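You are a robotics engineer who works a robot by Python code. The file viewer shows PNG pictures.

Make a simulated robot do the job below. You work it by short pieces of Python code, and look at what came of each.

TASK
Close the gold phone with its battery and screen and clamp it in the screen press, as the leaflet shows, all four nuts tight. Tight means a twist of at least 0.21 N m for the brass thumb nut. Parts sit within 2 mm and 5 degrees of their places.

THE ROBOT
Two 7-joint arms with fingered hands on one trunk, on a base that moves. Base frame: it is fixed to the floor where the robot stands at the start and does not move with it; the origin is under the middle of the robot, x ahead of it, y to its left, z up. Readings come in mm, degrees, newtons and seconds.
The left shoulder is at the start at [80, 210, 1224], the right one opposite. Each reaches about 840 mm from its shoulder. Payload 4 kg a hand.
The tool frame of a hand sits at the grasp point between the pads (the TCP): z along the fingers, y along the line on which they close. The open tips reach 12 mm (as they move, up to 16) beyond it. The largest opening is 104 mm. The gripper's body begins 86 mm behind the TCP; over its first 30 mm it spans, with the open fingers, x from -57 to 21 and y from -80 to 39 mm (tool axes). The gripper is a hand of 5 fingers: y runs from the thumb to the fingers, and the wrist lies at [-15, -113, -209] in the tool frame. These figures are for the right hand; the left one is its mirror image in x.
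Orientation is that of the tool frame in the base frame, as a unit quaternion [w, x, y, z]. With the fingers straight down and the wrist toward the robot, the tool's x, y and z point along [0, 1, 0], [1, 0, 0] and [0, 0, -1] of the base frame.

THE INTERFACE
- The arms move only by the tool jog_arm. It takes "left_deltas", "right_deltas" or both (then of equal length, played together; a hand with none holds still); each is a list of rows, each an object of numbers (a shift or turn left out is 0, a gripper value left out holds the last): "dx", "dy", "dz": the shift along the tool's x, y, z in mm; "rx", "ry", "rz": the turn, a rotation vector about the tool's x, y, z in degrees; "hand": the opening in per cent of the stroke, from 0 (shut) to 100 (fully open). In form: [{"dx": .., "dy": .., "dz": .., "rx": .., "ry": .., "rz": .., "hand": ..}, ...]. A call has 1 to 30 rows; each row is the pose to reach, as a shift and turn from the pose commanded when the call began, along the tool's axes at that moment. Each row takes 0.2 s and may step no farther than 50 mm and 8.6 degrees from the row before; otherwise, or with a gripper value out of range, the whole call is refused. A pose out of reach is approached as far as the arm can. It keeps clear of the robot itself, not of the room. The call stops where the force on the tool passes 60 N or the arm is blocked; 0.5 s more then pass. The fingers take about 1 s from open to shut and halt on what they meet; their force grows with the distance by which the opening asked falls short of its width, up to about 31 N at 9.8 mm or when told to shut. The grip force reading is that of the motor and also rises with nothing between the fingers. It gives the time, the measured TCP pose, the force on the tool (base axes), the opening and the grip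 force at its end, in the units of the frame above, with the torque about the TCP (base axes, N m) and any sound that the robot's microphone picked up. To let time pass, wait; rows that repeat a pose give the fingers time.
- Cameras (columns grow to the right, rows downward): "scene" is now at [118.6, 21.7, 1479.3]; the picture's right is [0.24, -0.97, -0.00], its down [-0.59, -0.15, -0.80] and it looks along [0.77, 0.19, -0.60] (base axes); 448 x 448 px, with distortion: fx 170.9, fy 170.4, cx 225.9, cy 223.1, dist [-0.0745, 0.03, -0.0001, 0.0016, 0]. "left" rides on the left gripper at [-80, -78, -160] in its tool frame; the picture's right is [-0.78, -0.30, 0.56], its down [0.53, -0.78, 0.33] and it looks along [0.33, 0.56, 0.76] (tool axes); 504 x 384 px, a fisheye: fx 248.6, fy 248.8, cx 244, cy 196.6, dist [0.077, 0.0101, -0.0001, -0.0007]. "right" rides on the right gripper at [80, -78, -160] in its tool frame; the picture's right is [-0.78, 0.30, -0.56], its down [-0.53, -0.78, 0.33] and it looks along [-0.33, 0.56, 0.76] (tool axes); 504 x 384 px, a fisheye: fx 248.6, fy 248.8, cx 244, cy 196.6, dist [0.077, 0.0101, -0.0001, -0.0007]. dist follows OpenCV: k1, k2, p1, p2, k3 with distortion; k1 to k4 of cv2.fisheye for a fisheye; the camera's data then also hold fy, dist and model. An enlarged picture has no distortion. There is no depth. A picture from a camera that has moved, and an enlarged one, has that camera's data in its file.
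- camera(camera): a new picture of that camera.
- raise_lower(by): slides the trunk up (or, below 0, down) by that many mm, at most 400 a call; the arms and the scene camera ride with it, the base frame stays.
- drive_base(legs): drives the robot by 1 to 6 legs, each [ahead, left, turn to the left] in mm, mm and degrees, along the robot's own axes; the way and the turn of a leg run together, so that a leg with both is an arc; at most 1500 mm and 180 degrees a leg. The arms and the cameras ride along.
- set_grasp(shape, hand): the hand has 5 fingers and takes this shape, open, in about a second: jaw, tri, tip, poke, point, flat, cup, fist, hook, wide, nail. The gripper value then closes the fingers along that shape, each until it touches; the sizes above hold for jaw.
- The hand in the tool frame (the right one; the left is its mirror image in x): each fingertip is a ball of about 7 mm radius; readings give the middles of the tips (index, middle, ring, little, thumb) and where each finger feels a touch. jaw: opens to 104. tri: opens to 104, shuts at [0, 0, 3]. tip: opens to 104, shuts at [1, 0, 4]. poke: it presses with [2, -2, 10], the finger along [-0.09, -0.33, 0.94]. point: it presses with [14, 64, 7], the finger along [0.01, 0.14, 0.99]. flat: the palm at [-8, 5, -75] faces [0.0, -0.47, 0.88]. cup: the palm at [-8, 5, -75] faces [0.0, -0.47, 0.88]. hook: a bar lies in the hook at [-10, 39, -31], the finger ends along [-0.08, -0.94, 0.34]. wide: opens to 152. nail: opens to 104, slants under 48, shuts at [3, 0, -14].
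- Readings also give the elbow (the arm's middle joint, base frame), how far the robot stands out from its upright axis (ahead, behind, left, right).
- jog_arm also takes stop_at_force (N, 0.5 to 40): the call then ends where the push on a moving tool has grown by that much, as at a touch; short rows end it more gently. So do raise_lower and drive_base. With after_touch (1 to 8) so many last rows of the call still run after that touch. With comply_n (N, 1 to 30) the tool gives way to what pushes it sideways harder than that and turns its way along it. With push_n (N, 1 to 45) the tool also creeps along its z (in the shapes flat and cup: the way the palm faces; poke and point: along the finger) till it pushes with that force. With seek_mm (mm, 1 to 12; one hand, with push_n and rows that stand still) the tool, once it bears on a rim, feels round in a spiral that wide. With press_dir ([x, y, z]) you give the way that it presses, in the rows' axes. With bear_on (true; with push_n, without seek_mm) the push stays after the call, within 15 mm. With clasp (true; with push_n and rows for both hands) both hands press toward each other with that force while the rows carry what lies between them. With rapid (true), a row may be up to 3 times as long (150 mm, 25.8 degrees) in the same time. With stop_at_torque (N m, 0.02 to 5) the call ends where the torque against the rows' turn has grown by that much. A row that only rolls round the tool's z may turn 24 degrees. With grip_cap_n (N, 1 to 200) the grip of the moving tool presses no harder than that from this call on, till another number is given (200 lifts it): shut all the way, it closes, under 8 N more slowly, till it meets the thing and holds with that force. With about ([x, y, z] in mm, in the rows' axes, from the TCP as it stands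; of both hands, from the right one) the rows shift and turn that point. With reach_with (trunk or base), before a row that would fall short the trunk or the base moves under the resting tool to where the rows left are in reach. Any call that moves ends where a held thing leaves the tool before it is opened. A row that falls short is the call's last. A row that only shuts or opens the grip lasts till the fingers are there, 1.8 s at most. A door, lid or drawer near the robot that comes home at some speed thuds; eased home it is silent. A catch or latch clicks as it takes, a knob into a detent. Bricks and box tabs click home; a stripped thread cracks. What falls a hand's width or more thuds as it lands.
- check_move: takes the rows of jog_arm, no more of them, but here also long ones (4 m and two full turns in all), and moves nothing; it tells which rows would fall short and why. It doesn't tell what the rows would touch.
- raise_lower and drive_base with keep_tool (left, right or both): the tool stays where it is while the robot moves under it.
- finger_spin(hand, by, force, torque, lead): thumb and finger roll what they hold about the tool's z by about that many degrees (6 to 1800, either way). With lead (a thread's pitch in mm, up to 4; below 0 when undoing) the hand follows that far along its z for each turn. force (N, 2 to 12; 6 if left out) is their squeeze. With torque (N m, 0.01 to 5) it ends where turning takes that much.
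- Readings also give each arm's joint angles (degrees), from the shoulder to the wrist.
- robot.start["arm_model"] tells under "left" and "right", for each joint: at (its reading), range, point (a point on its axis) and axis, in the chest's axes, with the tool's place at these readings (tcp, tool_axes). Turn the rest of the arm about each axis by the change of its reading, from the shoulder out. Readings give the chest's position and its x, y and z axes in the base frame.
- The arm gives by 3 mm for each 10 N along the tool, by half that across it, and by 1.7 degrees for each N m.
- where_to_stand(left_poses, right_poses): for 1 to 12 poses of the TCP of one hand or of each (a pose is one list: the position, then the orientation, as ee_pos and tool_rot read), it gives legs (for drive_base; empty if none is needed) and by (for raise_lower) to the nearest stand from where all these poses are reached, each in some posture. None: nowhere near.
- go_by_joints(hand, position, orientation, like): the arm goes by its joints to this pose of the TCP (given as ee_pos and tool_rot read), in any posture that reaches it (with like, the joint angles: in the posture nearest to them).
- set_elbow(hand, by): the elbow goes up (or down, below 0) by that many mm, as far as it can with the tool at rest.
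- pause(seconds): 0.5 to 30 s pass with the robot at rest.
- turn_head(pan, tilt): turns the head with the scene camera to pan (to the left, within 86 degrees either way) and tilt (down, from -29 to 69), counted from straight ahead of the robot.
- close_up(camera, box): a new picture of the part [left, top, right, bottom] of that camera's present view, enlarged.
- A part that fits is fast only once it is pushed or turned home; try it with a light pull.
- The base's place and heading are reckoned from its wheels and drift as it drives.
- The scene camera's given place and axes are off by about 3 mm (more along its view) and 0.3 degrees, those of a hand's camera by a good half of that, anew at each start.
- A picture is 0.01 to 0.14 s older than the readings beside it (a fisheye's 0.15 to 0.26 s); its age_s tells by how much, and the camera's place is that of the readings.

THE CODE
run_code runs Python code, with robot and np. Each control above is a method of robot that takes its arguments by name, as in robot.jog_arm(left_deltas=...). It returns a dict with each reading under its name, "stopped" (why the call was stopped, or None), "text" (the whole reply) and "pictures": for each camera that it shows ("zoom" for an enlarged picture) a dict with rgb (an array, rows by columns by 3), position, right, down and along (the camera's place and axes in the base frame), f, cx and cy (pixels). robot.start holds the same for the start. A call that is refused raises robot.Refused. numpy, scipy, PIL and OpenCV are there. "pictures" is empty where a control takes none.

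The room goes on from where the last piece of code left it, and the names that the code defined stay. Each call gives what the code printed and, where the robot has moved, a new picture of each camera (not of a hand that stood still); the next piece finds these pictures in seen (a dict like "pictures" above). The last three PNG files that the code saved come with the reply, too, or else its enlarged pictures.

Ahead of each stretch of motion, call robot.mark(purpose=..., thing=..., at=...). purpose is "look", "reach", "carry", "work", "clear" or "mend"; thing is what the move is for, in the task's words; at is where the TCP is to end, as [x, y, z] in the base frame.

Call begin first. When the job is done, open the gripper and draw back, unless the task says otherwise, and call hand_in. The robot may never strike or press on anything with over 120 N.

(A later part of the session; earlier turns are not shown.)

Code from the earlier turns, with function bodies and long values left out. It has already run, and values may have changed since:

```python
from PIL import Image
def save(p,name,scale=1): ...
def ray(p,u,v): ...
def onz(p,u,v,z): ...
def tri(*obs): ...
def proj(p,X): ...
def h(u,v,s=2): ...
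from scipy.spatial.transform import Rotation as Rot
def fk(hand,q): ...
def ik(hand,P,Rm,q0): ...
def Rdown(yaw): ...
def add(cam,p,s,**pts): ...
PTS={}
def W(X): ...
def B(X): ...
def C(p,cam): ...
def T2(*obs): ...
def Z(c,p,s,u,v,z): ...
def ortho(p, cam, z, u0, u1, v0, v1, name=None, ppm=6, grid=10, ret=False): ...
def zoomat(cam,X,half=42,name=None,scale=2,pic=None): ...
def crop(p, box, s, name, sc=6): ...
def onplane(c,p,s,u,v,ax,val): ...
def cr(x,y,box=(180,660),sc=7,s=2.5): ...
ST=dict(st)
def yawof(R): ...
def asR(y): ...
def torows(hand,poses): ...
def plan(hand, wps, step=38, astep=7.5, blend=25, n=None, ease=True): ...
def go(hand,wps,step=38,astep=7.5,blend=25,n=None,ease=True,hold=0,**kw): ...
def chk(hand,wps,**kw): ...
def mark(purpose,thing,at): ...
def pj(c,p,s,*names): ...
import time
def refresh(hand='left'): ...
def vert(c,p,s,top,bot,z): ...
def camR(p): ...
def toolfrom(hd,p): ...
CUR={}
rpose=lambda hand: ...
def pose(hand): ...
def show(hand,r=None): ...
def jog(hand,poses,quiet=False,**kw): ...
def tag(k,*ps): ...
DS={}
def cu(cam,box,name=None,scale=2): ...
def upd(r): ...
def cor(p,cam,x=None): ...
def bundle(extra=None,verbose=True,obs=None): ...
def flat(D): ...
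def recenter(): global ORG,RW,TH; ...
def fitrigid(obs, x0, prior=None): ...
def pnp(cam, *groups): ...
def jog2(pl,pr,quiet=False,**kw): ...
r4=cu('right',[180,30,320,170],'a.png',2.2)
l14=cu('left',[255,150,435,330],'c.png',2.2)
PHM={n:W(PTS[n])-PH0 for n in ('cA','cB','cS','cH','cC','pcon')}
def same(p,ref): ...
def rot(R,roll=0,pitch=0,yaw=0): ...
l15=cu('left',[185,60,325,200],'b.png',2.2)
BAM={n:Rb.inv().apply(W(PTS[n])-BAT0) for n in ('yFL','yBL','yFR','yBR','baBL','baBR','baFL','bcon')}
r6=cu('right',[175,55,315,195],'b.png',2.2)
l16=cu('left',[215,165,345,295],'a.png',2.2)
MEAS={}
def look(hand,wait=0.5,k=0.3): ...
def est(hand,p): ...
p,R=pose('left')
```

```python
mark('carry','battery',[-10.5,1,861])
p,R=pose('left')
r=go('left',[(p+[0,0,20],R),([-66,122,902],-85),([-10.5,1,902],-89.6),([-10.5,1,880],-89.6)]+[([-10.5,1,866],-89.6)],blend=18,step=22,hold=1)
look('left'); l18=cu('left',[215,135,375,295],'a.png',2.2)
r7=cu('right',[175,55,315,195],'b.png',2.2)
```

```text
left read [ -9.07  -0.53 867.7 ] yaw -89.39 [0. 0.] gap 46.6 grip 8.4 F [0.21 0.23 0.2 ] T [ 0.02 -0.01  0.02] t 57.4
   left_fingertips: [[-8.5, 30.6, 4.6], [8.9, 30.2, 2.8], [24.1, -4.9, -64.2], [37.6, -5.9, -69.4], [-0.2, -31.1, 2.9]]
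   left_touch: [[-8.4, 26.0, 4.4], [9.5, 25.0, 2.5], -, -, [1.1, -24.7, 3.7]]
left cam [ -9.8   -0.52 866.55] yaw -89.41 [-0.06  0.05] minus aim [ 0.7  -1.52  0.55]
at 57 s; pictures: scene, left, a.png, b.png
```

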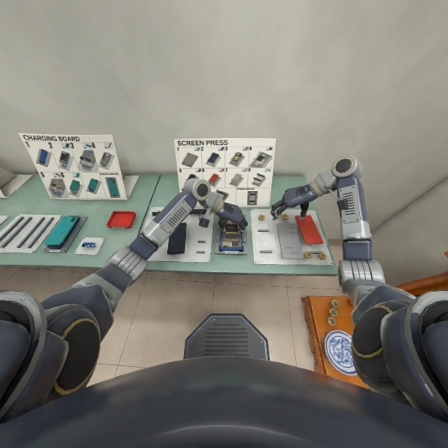

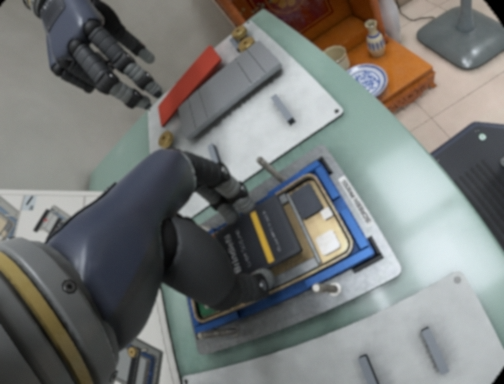

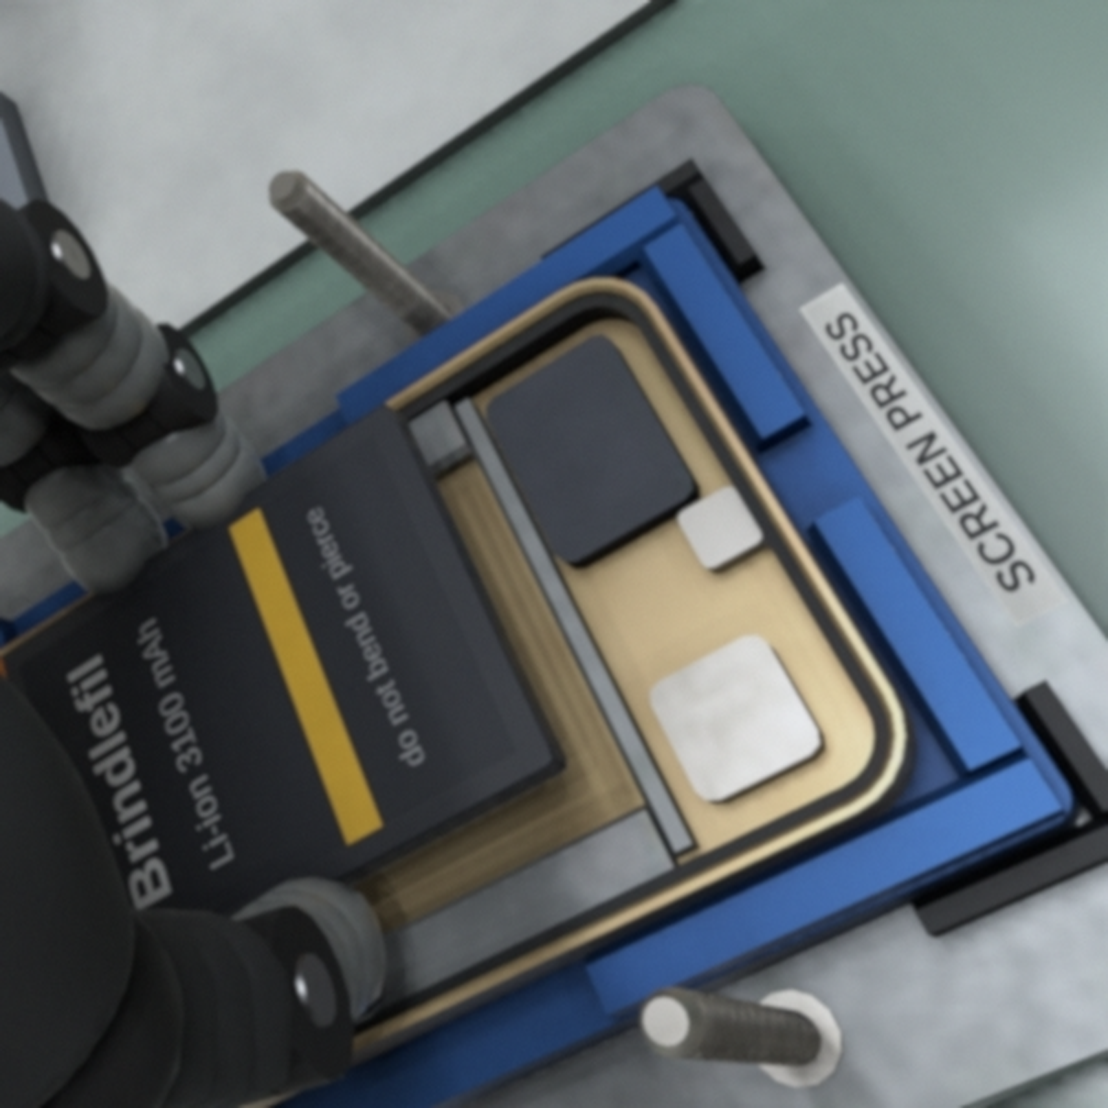

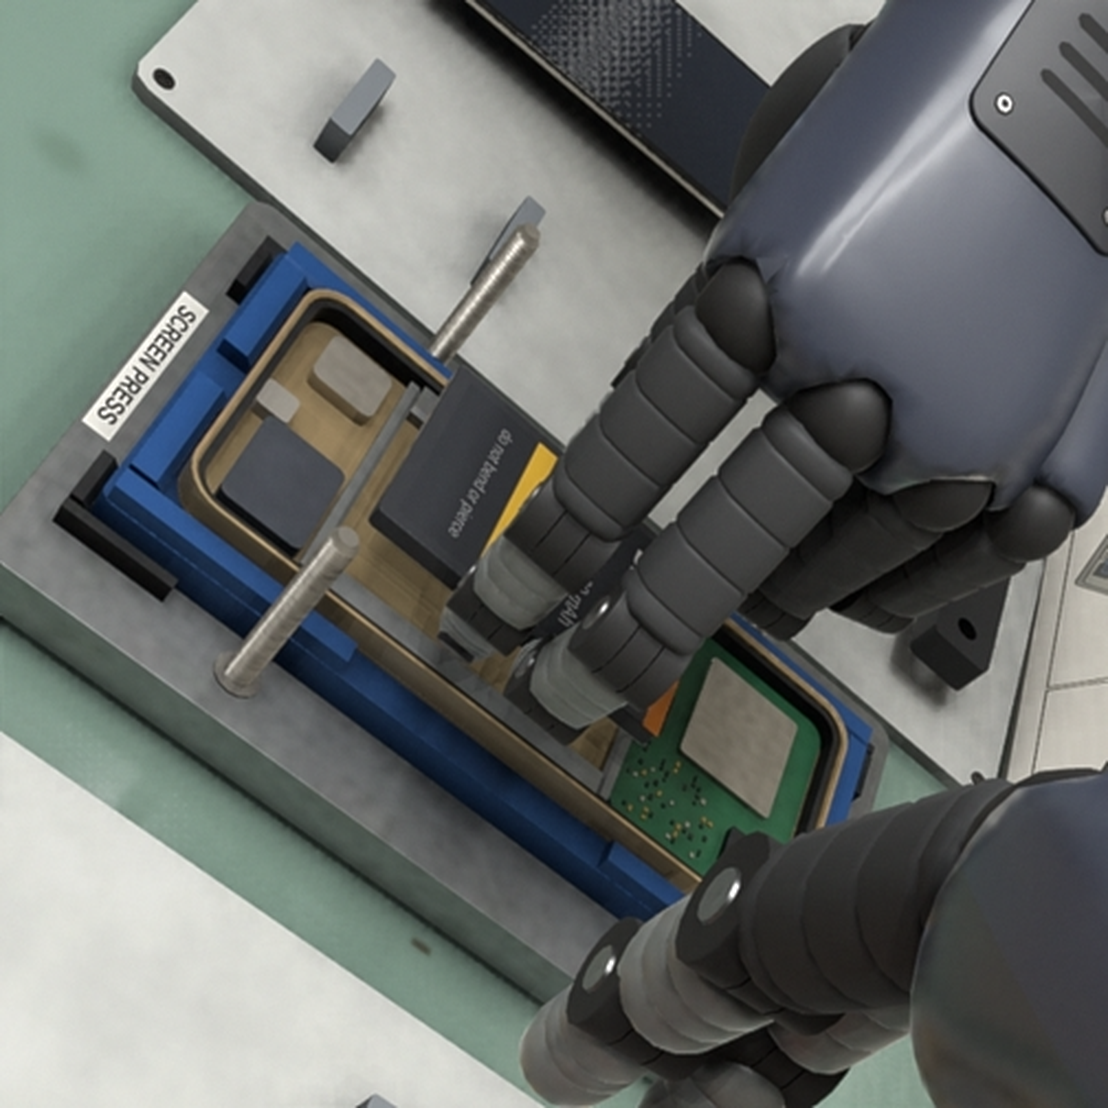

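```python
pnp('left',(l18,2.2,dict(tFL=(666,1022),bFL=(795,1038),tFR=(288,190),lab1=(799,310),lab2=(841,283),gFR=(692,159))))
pnp('right',(r7,2.2,dict(LFR=(163,79),tFL=(526,235),tFR=(346,542),bFR=(237,675),lab1=(107,440),lab2=(81,420),lab3=(208,309),lab4=(184,290),gFR=(53,517),sp1=(421,946))))
xp=fitrigid([('right',r7,2.2,(350,373),PHM['cA']),('right',r7,2.2,(277,399),PHM['cB']),('right',r7,2.2,(282,477),PHM['cS']),('right',r7,2.2,(739,736),PHM['cH']),
('left',l18,2.2,(735,717),PHM['cA']),('left',l18,2.2,(720,528),PHM['cB']),('left',l18,2.2,(592,445),PHM['cS']),('left',l15,2.2,(286,765),PHM['cH'])],[0,0,851,0,0,0],[9,9,9,.2,.2,9])
BAM['baFR']=BAM['baFL']*[1,-1,1]
xb=fitrigid([('left',l18,2.2,(261,507),BAM['yFR']),('left',l18,2.2,(228,526),BAM['yBR']),('left',l18,2.2,(383,827),BAM['yFL']),('left',l18,2.2,(347,846),BAM['yBL']),
('right',r7,2.2,(540,444),BAM['yFL']),('right',r7,2.2,(556,458),BAM['yBL']),('right',r7,2.2,(657,737),BAM['baBR']),('right',r7,2.2,(459,367),BAM['baFL'])],[-11,1,865,0,0,0])
est('left',l18)
A=ortho(l18,'left',xb[2],-65,25,-32,32,None,ppm=9,grid=5); Bb=ortho(l18,'left',xp[2]-1.8,-65,25,-32,32,None,ppm=9,grid=5)
I=Image.new('RGB',(A.width*2,A.height)); I.paste(A,(0,0)); I.paste(Bb,(A.width,0)); Image.fromarray(np.uint8(255*(np.array(I)/255.)**0.7)).save('a.png')
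```

```text
left pnp [ 0.02 -0.31 -0.01 -0.   -0.02 -0.02] res [0.18 0.06 0.28 0.26 0.24 1.64]
right pnp [ 0.48 -0.08 -0.09 -0.06  0.05  0.03] res [0.1  0.7  0.38 0.27 0.22 0.24 0.36 0.33 0.69 0.44]

pose [  0.     1.06 850.3   -0.02   0.37   0.2 ] res [0.47 0.27 0.47 0.87 0.28 0.2  0.66 1.45]

pose [ -9.96  -1.45 865.72   0.38  -0.16   0.19] res [0.37 0.27 0.29 0.13 0.28 0.11 0.32 0.36]
left est [ -9.94  -0.75 866.67] yaw -89.39 aim [-10.29   0.54 866.16]
at 57 s; pictures: a.png
```

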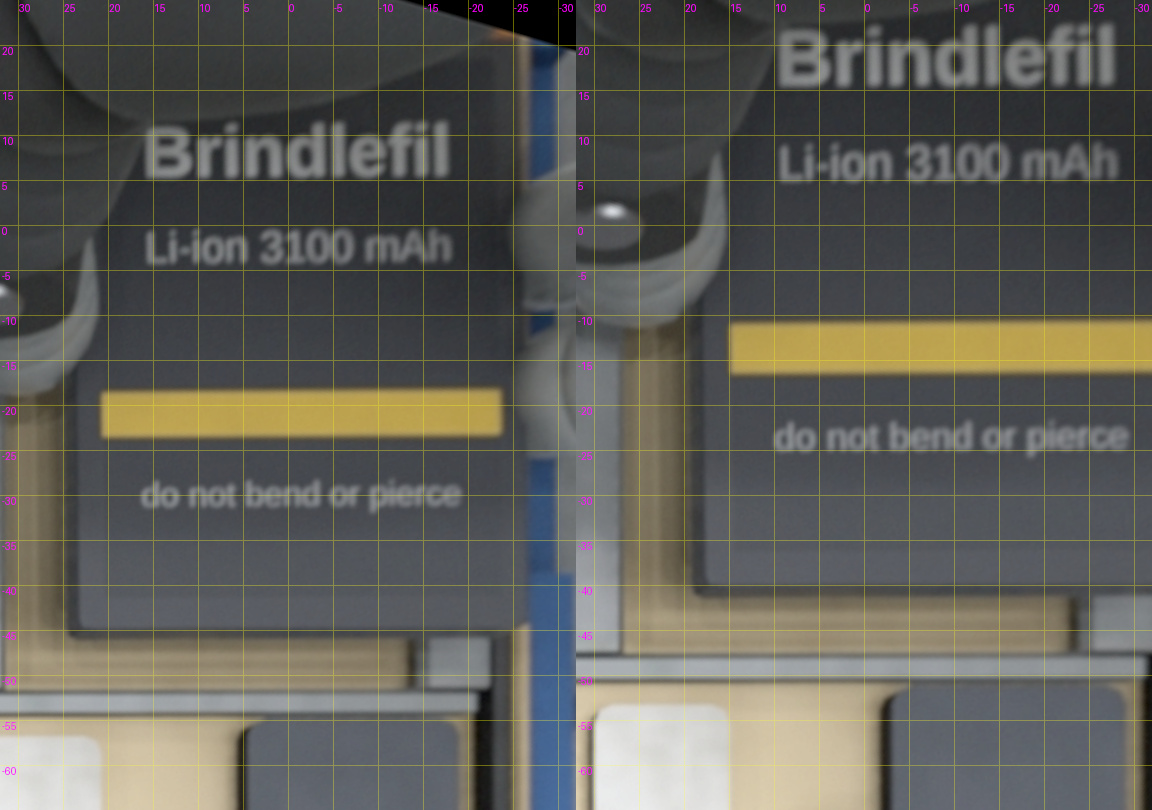

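```python
p,R=pose('left')
r=go('left',[(p+[-1.5,1.7,-6],R)],n=3,hold=1)
look('left'); l18=cu('left',[215,135,375,295],'a.png',2.2)
r7=cu('right',[175,55,315,195],'b.png',2.2)
```

```text
left read [-11.38   1.17 860.1 ] yaw -89.39 [0. 0.] gap 46.6 grip 8.3 F [ 0.33 -0.48 -0.4 ] T [-0.   -0.03  0.  ] t 58.3
   left_fingertips: [[-8.5, 30.6, 4.6], [8.9, 30.2, 2.8], [24.1, -4.9, -64.2], [37.6, -5.9, -69.4], [-0.2, -31.1, 2.9]]
   left_touch: [[-8.0, 25.5, 4.3], [9.8, 24.7, 3.6], -, -, [0.0, -25.5, 3.2]]
left cam [ -9.64   2.9  860.75] yaw -89.39 [-0.12  0.06] minus aim [2.15 0.65 0.58]
at 58 s; pictures: scene, left, a.png, b.png
```

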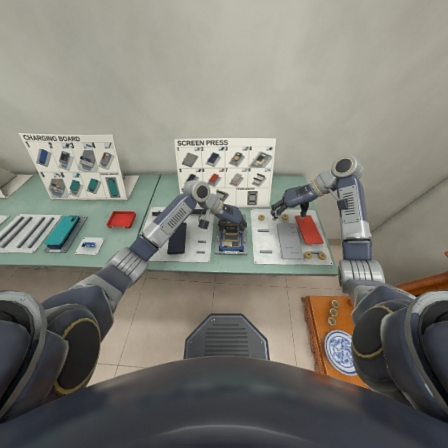

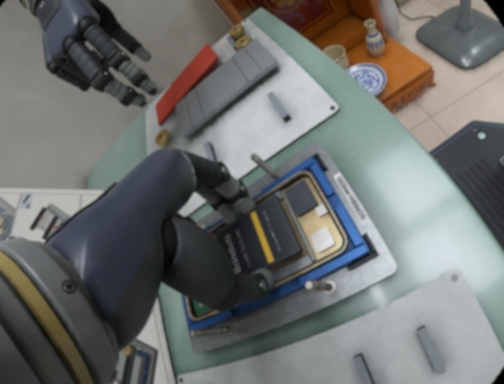

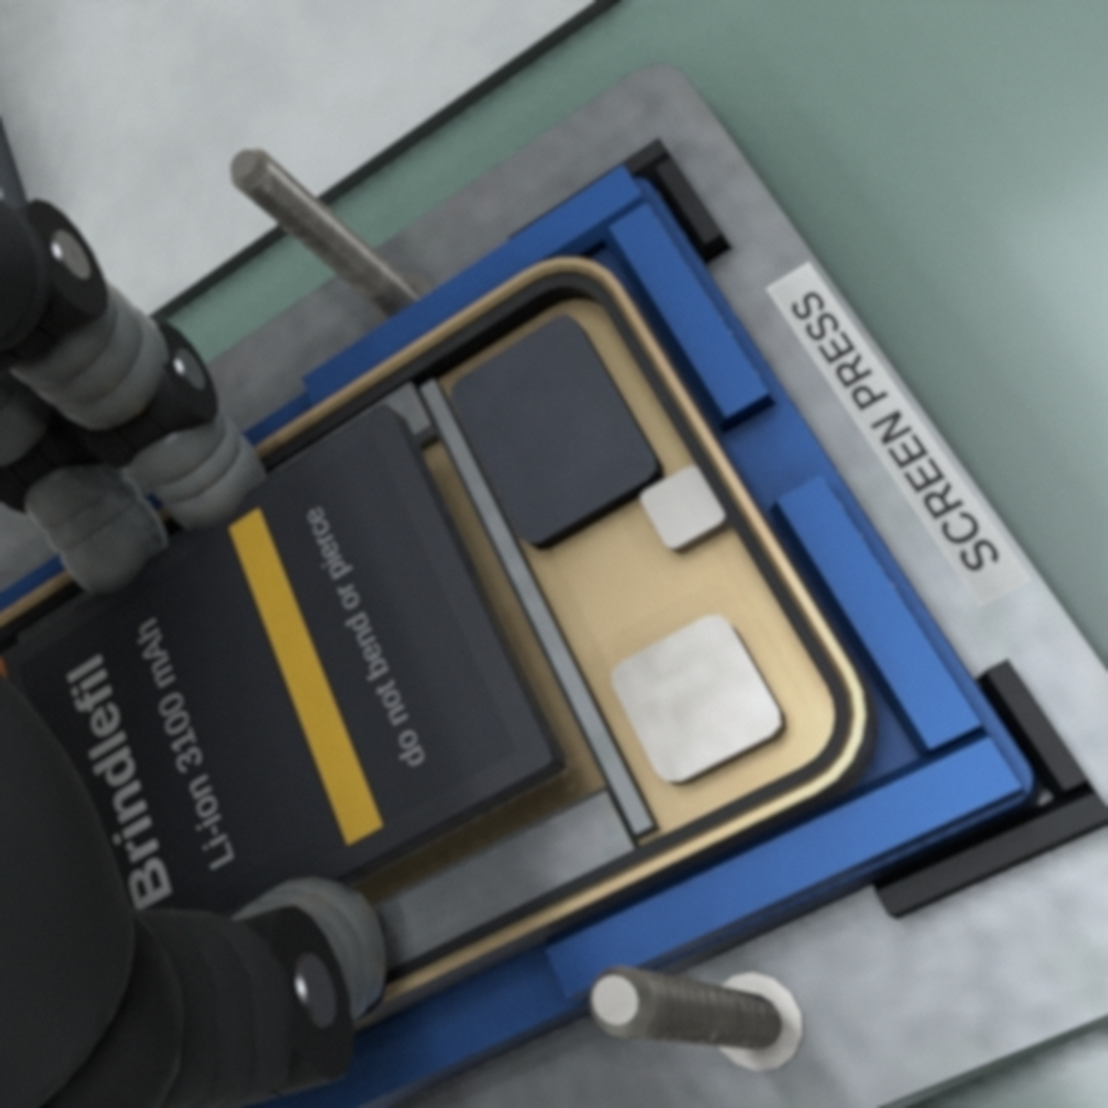

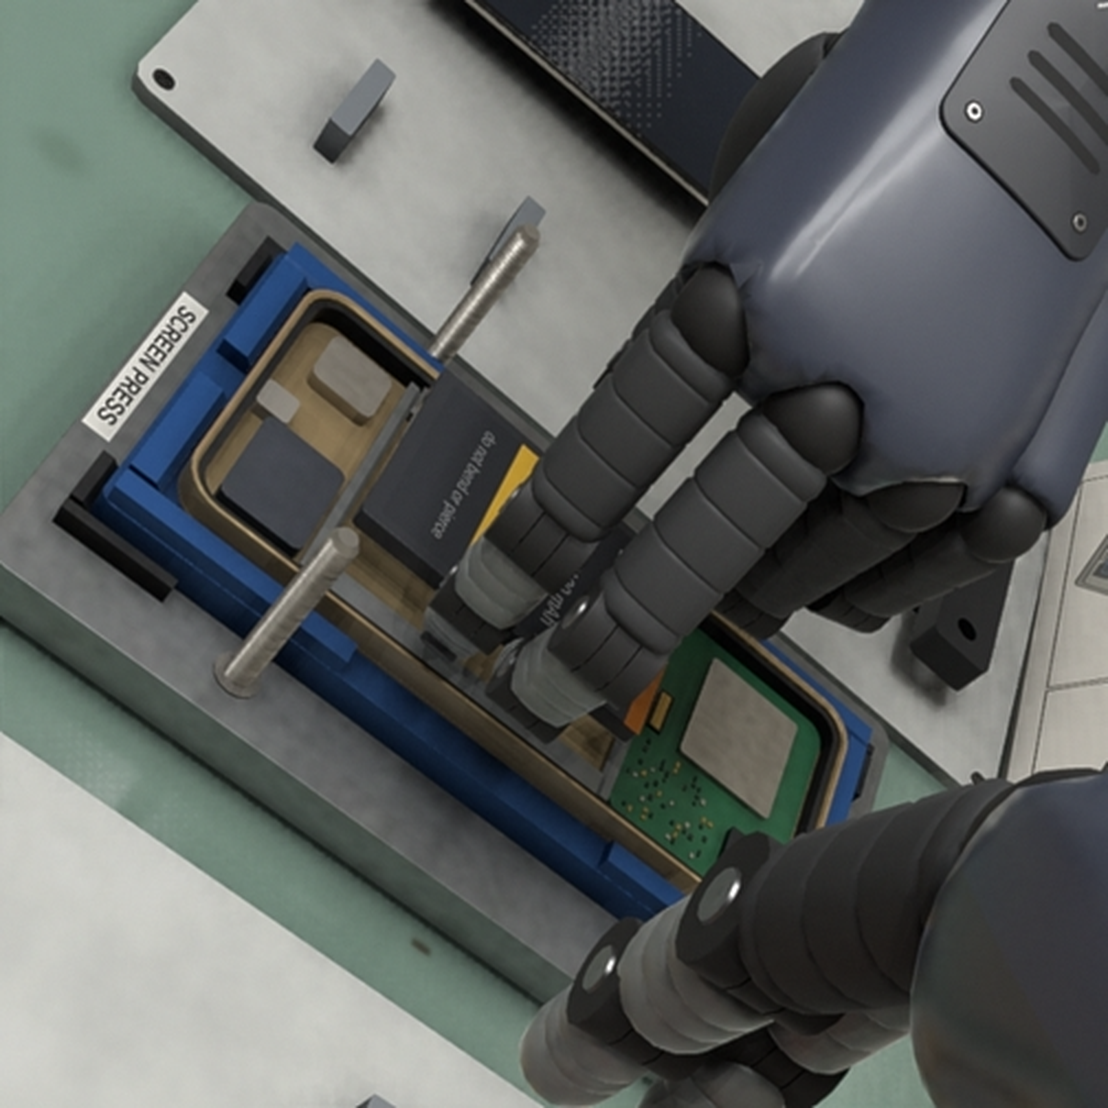

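```python
pnp('left',(l18,2.2,dict(tFL=(615,1003),bFL=(757,1021),tFR=(248,168),lab1=(765,289),lab2=(808,262))))
pnp('right',(r7,2.2,dict(LFR=(163,79),tFL=(526,235),tFR=(346,542),bFR=(237,675),lab1=(107,440),lab2=(81,420),lab3=(208,309),lab4=(184,290),gFR=(53,517),sp1=(421,946))))
xb=fitrigid([('left',l18,2.2,(261,507),BAM['yFR']),('left',l18,2.2,(228,526),BAM['yBR']),('left',l18,2.2,(383,827),BAM['yFL']),('left',l18,2.2,(347,846),BAM['yBL']),
('right',r7,2.2,(523,446),BAM['yFL']),('right',r7,2.2,(539,460),BAM['yBL']),('right',r7,2.2,(638,736),BAM['baBR']),('right',r7,2.2,(444,370),BAM['baFL'])],[-11,1,865,0,0,0])
est('left',l18)
print('bay corner L',Z('left',l18,2.2,603,789,848.5),'rib',Z('left',l18,2.2,421,386,848.5),'(before',(-47.4,27.1),')')
```

```text
left pnp [ 0.86 -2.36 -0.66  0.05 -0.   -0.03] res [0.32 0.16 0.1  0.15 0.21]
right pnp [ 0.45  0.02 -0.1  -0.06  0.05  0.04] res [0.1  0.7  0.37 0.27 0.22 0.24 0.36 0.32 0.69 0.45]

pose [-11.91   0.91 860.83   0.4   -0.01   0.14] res [0.4  0.24 0.34 0.08 0.24 0.13 0.39 0.28]
left est [-11.86   1.53 861.59] yaw -89.39 aim [-11.15   2.44 860.34]
bay corner L [-47.14  26.8  848.5 ] rib [-48.29 -31.36 848.5 ] (before (-47.4, 27.1) )
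at 58 s; pictures: none, as the robot has not moved
```

```python
p,R=pose('left')
mark('clear','battery',p+[0,0,25])
r=jog('left',[(p,R,56),(p,R,56),(p+[0,0,6],R,58),(p+[0,0,18],R,58),(p+[0,0,25],R,58),(p+[0,0,25],R,58)])
look('left'); l18=cu('left',[215,135,375,295],'a.png',2.2)
r7=cu('right',[175,55,315,195],'b.png',2.2)
```

```text
left read [-11.84   0.39 884.8 ] yaw -89.39 [-0.11  0.02] gap 60.0 grip 0.1 F [-0.55  0.25  0.1 ] T [ 0.01 -0.02  0.  ] t 60.8
   left_fingertips: [[-9.0, 36.4, 3.9], [8.1, 36.4, 4.0], [25.5, -6.8, -56.5], [37.5, -9.1, -61.8], [0.7, -37.7, 2.7]]
left cam [-11.03   0.74 884.42] yaw -89.40 [-0.15 -0.02] minus aim [ 0.12 -1.7  -0.92]
at 61 s; pictures: scene, left, a.png, b.png
```

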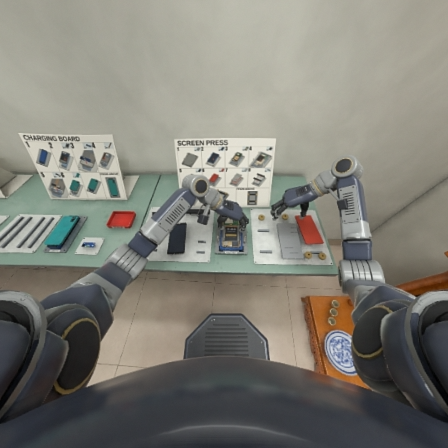

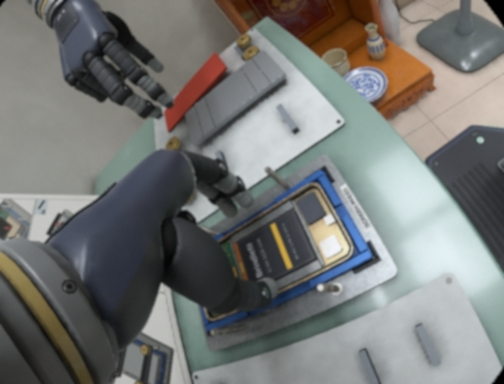

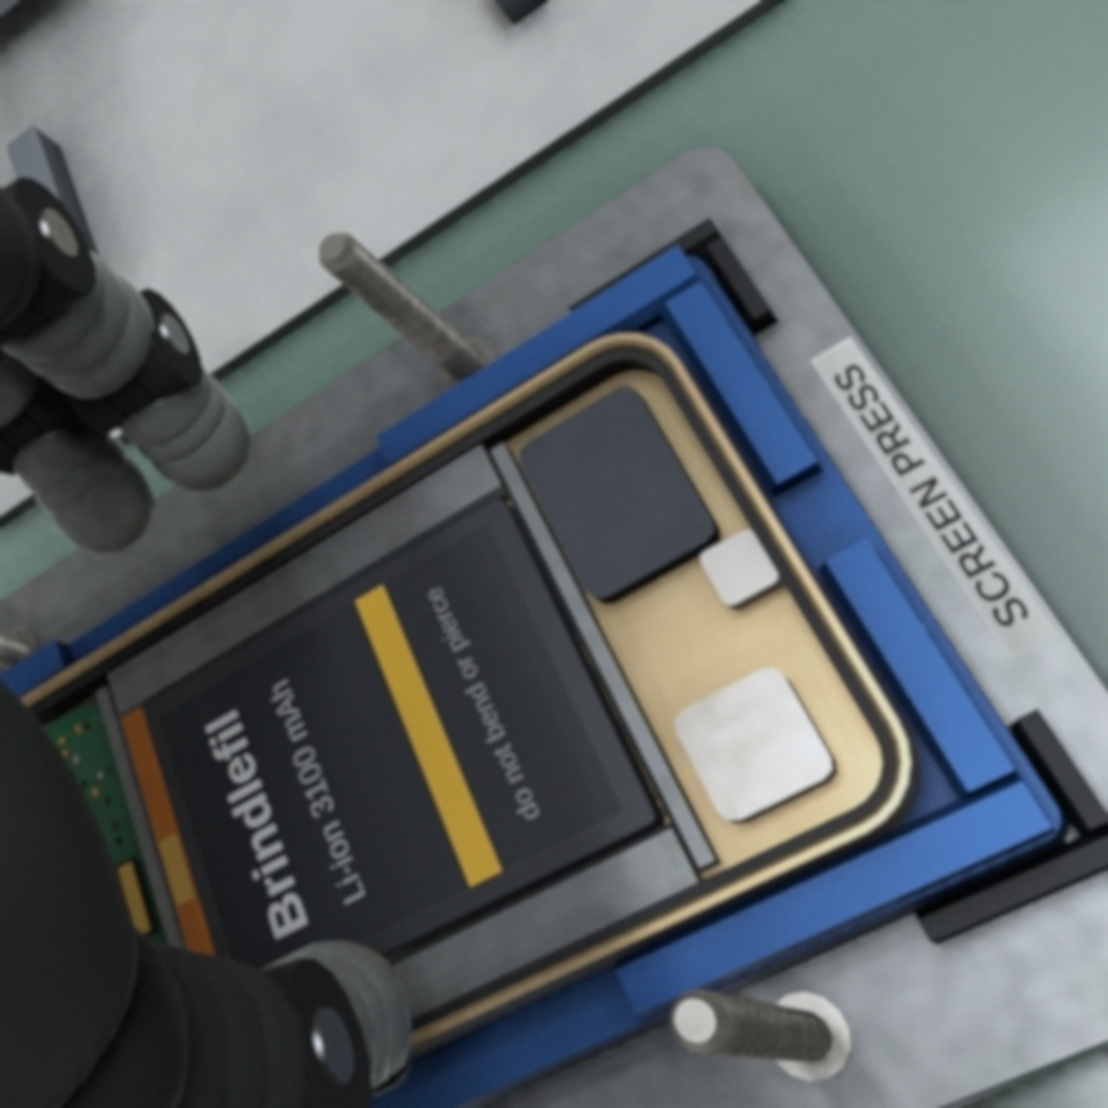

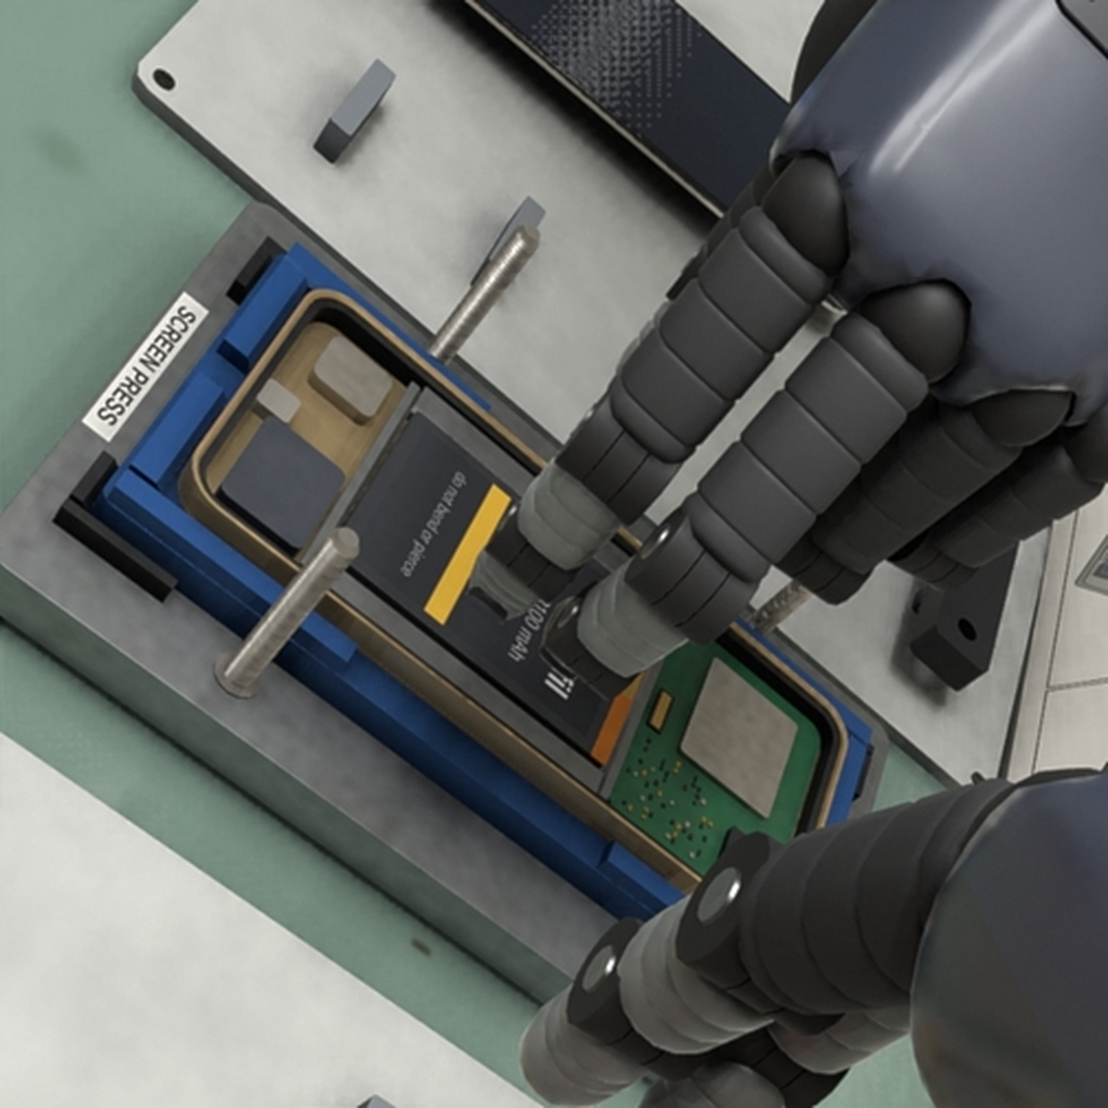

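```python
pnp('left',(l18,2.2,dict(tFL=(693,1021),bFL=(809,1036),tFR=(337,251),lab1=(810,361),lab2=(849,336))))
pnp('right',(r7,2.2,dict(LFR=(163,79),tFL=(526,235),tFR=(346,542),bFR=(237,675),lab1=(107,440),lab2=(81,420),lab3=(208,309),lab4=(184,290),gFR=(53,517),sp1=(421,946))))
xb=fitrigid([('left',l18,2.2,(384,585),BAM['yFR']),('left',l18,2.2,(354,602),BAM['yBR']),('left',l18,2.2,(502,870),BAM['yFL']),('left',l18,2.2,(471,887),BAM['yBL']),('left',l18,2.2,(121,718),BAM['baBR']),
('right',r7,2.2,(494,484),BAM['yFL']),('right',r7,2.2,(511,497),BAM['yBL']),('right',r7,2.2,(424,609),BAM['yFR']),('right',r7,2.2,(442,624),BAM['yBR']),('right',r7,2.2,(604,767),BAM['baBR'])],[-11,1,849,0,0,0])
ortho(l14,'left',837,-120,52,175,275,'a.png',ppm=6)
im=crop(r4,[560,170,800,410],2.2,'b.png',8)
print('screen side',vert('right',r4,2.2,(583,207),(579,222),837))
```

```text
left pnp [ 0.78 -0.53 -0.88  0.02 -0.   -0.03] res [0.46 0.09 0.18 0.13 0.2 ]
right pnp [ 0.5  -0.08 -0.09 -0.06  0.06  0.03] res [0.1  0.7  0.38 0.27 0.22 0.24 0.36 0.33 0.69 0.44]

pose [-11.37   0.82 848.73   0.33  -0.52  -0.28] res [0.4  0.19 0.39 0.17 0.28 0.19 0.15 0.16 0.24 0.36]
screen side (array([-104.8 ,  187.24,  837.  ]), array([-103.61,  187.21,  833.95]))
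at 61 s; pictures: a.png, b.png
```

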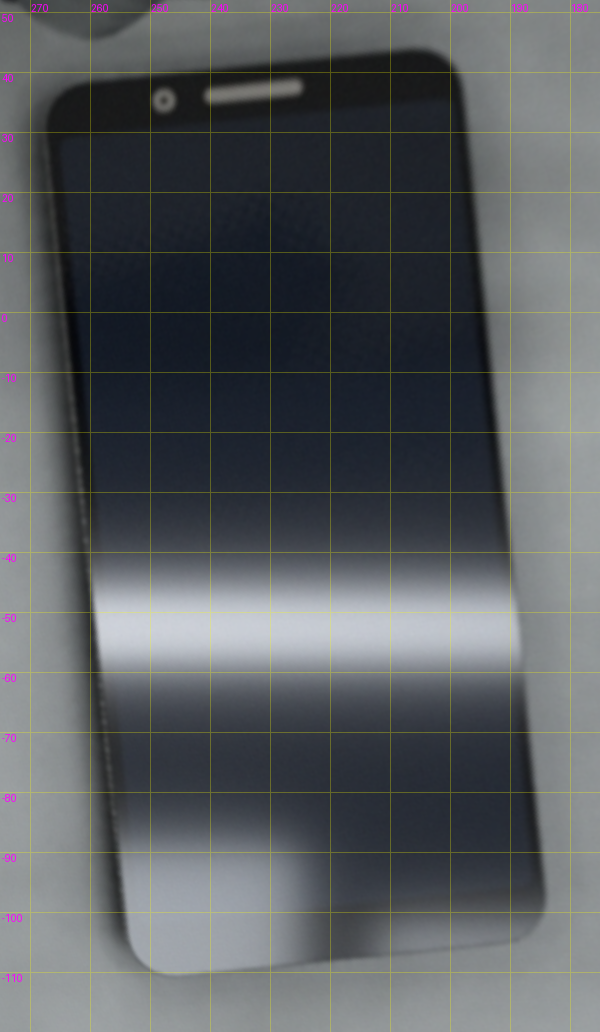

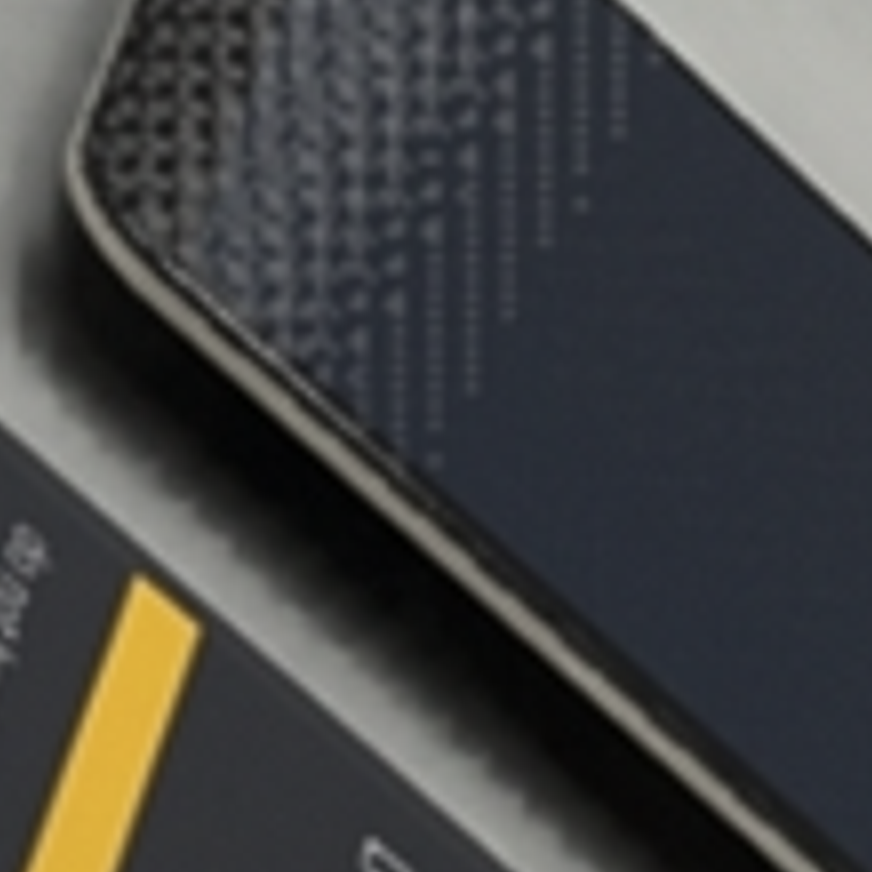

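```python
SC0=np.array([-33.3,225.85,837]); Rs=Rot.from_euler('z',5.95,degrees=True)
SCM={n:Rs.inv().apply(W(PTS[n])-SC0) for n in ('scam','sspk')}; print(SCM)
mark('reach','screen',[-33.3,225.85,838.7])
p,R=pose('left')
r=go('left',[([-11,5,904],-89,62),([-33.3,225.85,900],-84.05,77),([-33.3,225.85,852],-84.05,77)],blend=25,step=32,hold=1)
look('left'); l19=cu('left',[200,130,400,330],'a.png',2.2)
l20=cu('left',[170,30,310,170],'b.png',2.2)
r8=cu('right',[205,45,325,165],'c.png',2.2)
```

```text
{'scam': array([70.3 , 14.48,  0.1 ]), 'sspk': array([70.24, -0.32, -0.14])}
left read [-34.45 225.89 851.1 ] yaw -83.94 [0.13 0.1 ] gap 79.0 grip 0.2 F [-0.31  0.03 -0.3 ] T [0.01 0.03 0.01] t 63.5
   left_fingertips: [[-8.0, 46.6, 4.5], [8.3, 47.1, 3.9], [25.5, -6.8, -56.5], [37.5, -9.1, -61.8], [0.2, -47.7, 3.3]]
left cam [-35.05 226.04 849.92] yaw -84.01 [0.09 0.18] minus aim [-1.75  0.19 -2.08]
at 64 s; pictures: scene, left, a.png, b.png, c.png
```

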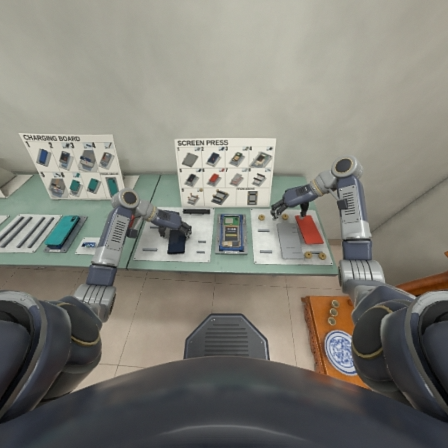

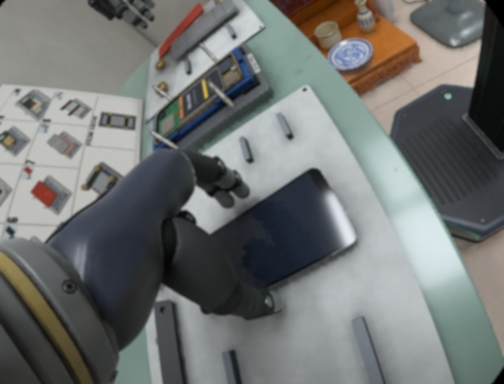

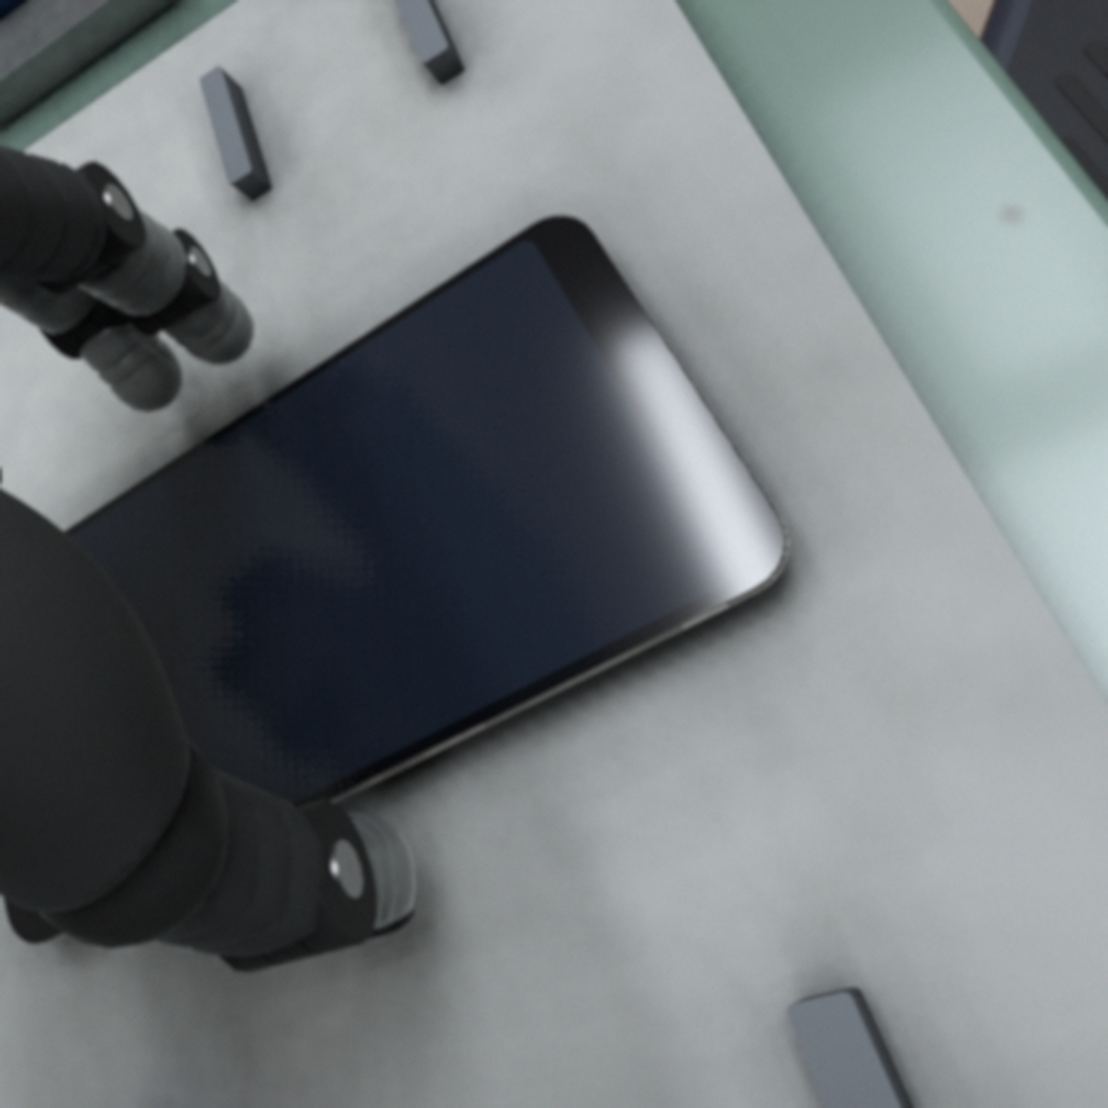

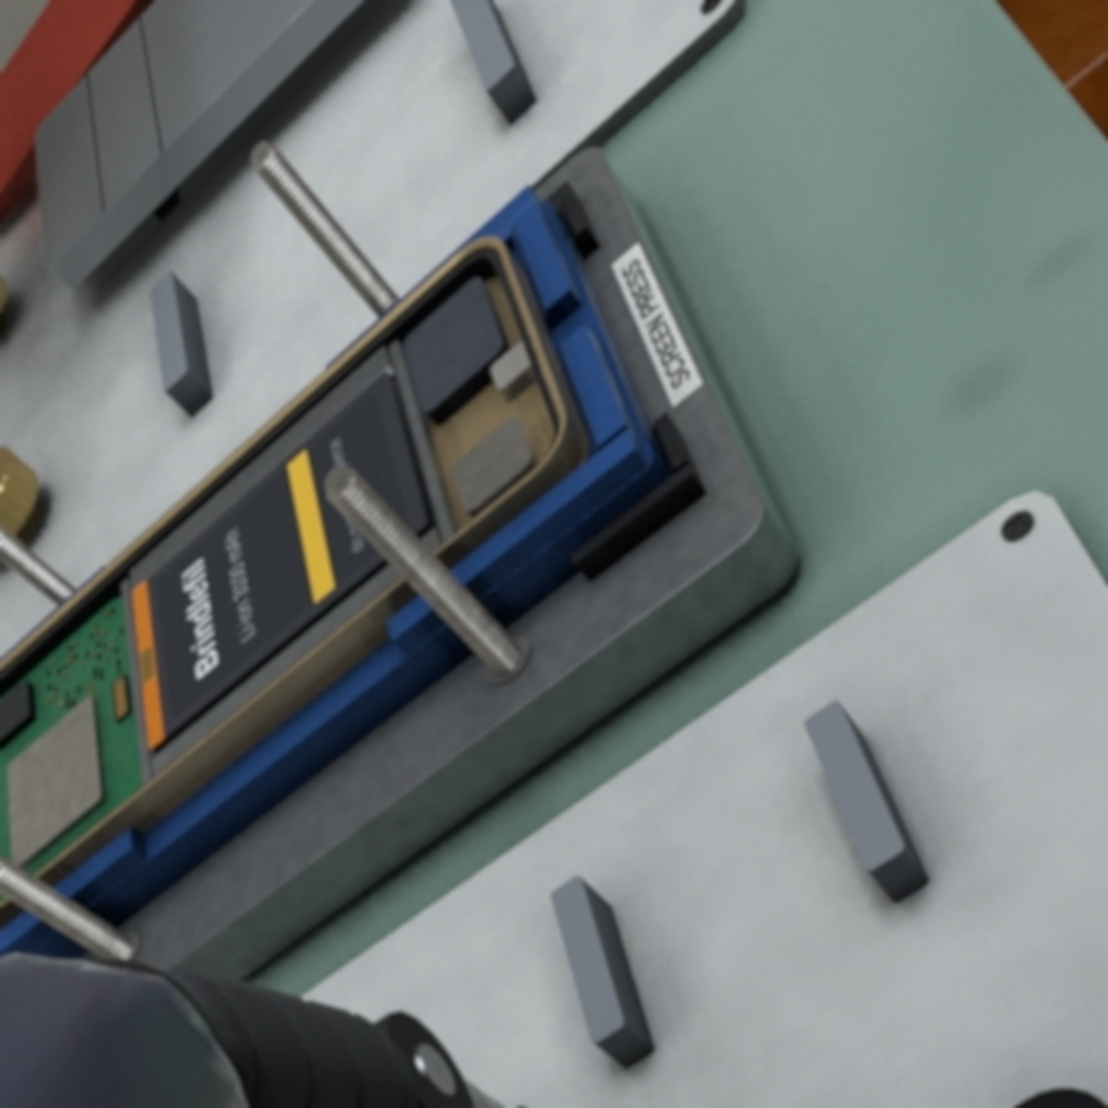

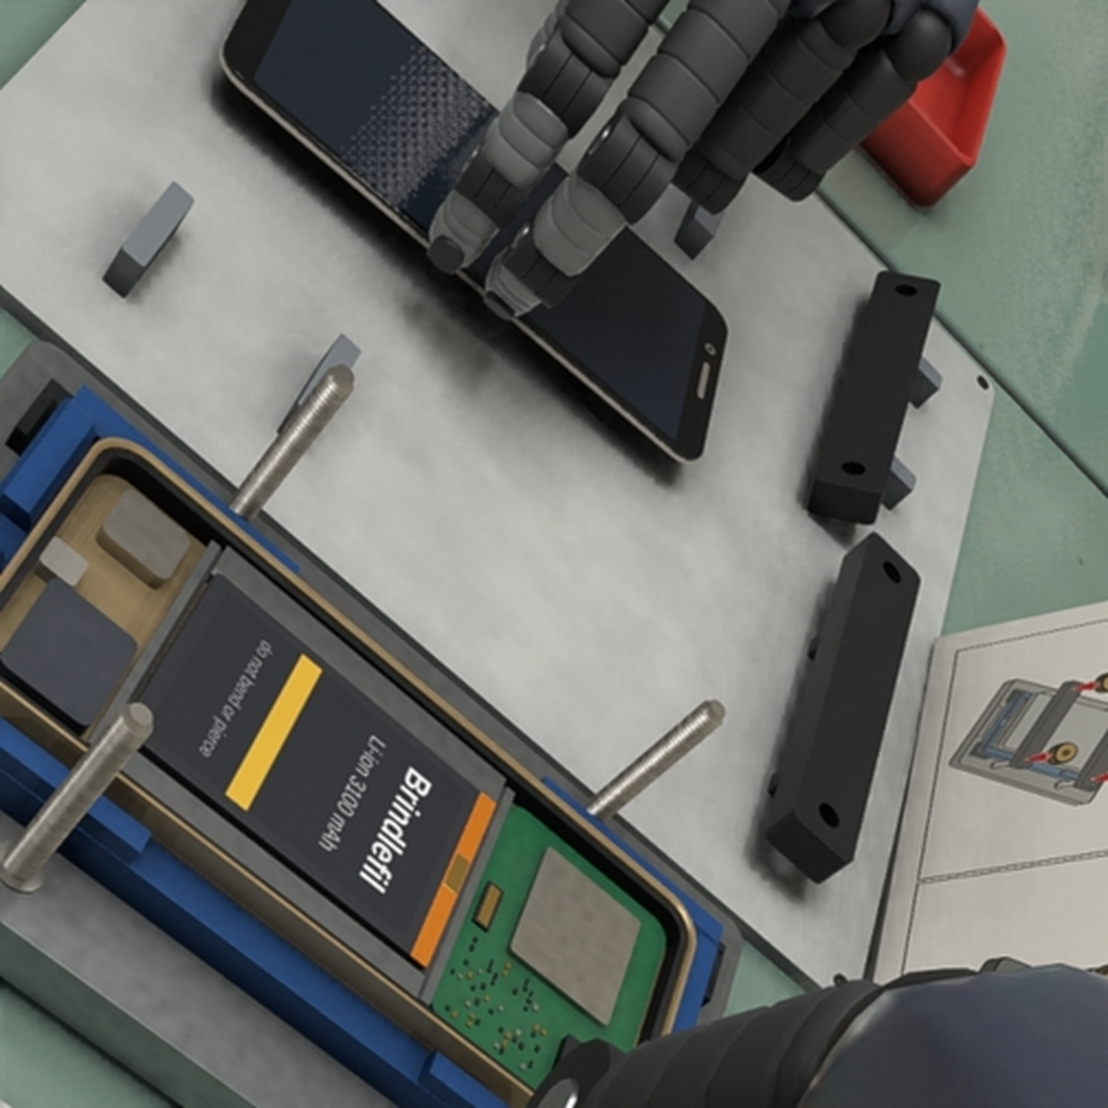

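```python
pnp('left',(l20,2.2,dict(LFR=(1018,526),tFL=(340,483),tFR=(263,155),bFL=(503,658),lab1=(611,264),lab2=(636,243),lab3=(673,407),lab4=(702,384))),(l19,2.2,dict(sp2=(1011,214))))
P,R=est('left',l20)
CUR['left']=(0.5*(P+pose('left')[0]),pose('left')[1])
r=go('left',[([-33.3,225.85,838.8],-84.05,73)],step=5,hold=1)
look('left')
```

```text
left pnp [-0.13  0.26 -1.3   0.08 -0.04 -0.04] res [0.21 0.45 0.29 1.12 0.1  0.18 0.34 0.18 0.06]
left est [-35.36 226.64 851.  ] yaw -84.01 aim [-33.82 225.91 851.37]
left read [-32.8  225.92 839.4 ] yaw -83.94 [0.02 0.11] gap 75.1 grip 0.0 F [ 1.09  0.72 -1.2 ] T [0.   0.01 0.  ] t 64.6
   left_fingertips: [[-9.3, 45.2, 3.8], [9.5, 46.2, 4.3], [25.5, -6.8, -56.5], [37.5, -9.1, -61.8], [-0.8, -46.0, 4.1]]
left cam [-32.99 226.71 839.01] yaw -84.06 [0.12 0.22] minus aim [0.31 0.86 0.21]
at 65 s; pictures: scene, left
```

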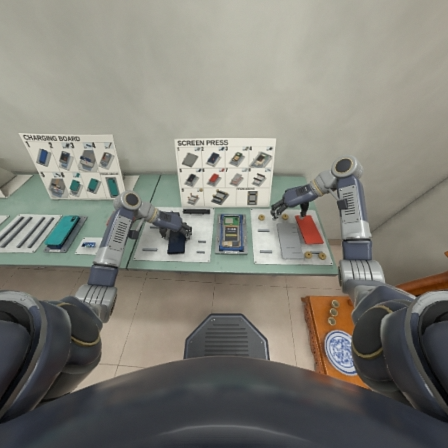

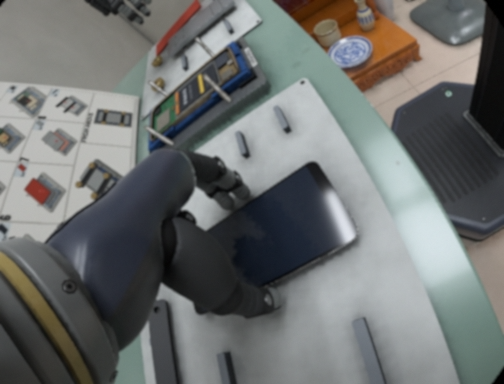

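```python
p,R=pose('left')
r=jog('left',[(p,R,60),(p,R,60)],grip_cap_n=8)
l21=cu('left',[200,130,400,330],None)
if ST['left_grasp_force']>5:
    mark('carry','screen',[0.2,1,860])
    r=go('left',[(p+[0,0,22],R)],step=9,hold=1)
    look('left'); l22=cu('left',[200,130,400,330],None)
    Image.blend(Image.fromarray(l21['rgb']),Image.fromarray(l22['rgb']),0.5).resize((1008,1008),Image.BICUBIC).save('b.png')
```

```text
left read [-33.83 224.84 840.4 ] yaw -83.94 [0.15 0.21] gap 65.1 grip 7.8 F [0.43 0.47 2.2 ] T [ 0.05  0.01 -0.01] t 65.9
   left_mean force: [0.35, -0.14, 1.02]
   left_fingertips: [[-7.5, 40.0, 3.6], [9.3, 40.0, 3.8], [25.7, -7.9, -61.3], [36.0, -7.6, -66.8], [-0.9, -39.7, 3.8]]
   left_touch: [[-8.2, 35.5, 5.0], [9.0, 35.6, 4.7], -, -, [0.0, -34.8, 5.1]]
left read [-30.54 226.55 862.7 ] yaw -83.94 [0.13 0.1 ] gap 60.8 grip 0.0 F [0.   0.98 0.4 ] T [-0.01  0.04  0.03] t 67.5
   left_fingertips: [[-8.6, 37.3, 3.6], [8.8, 37.4, 4.4], [24.0, -8.1, -57.1], [36.1, -8.2, -62.0], [-0.2, -39.2, 2.8]]
   stopped in row 5 (left hand): the held thing left the tool; the commanded pose is now the measured one
left cam [-30.7  225.82 863.18] yaw -84.05 [0.2  0.11]
at 68 s; pictures: scene, left, b.png
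```

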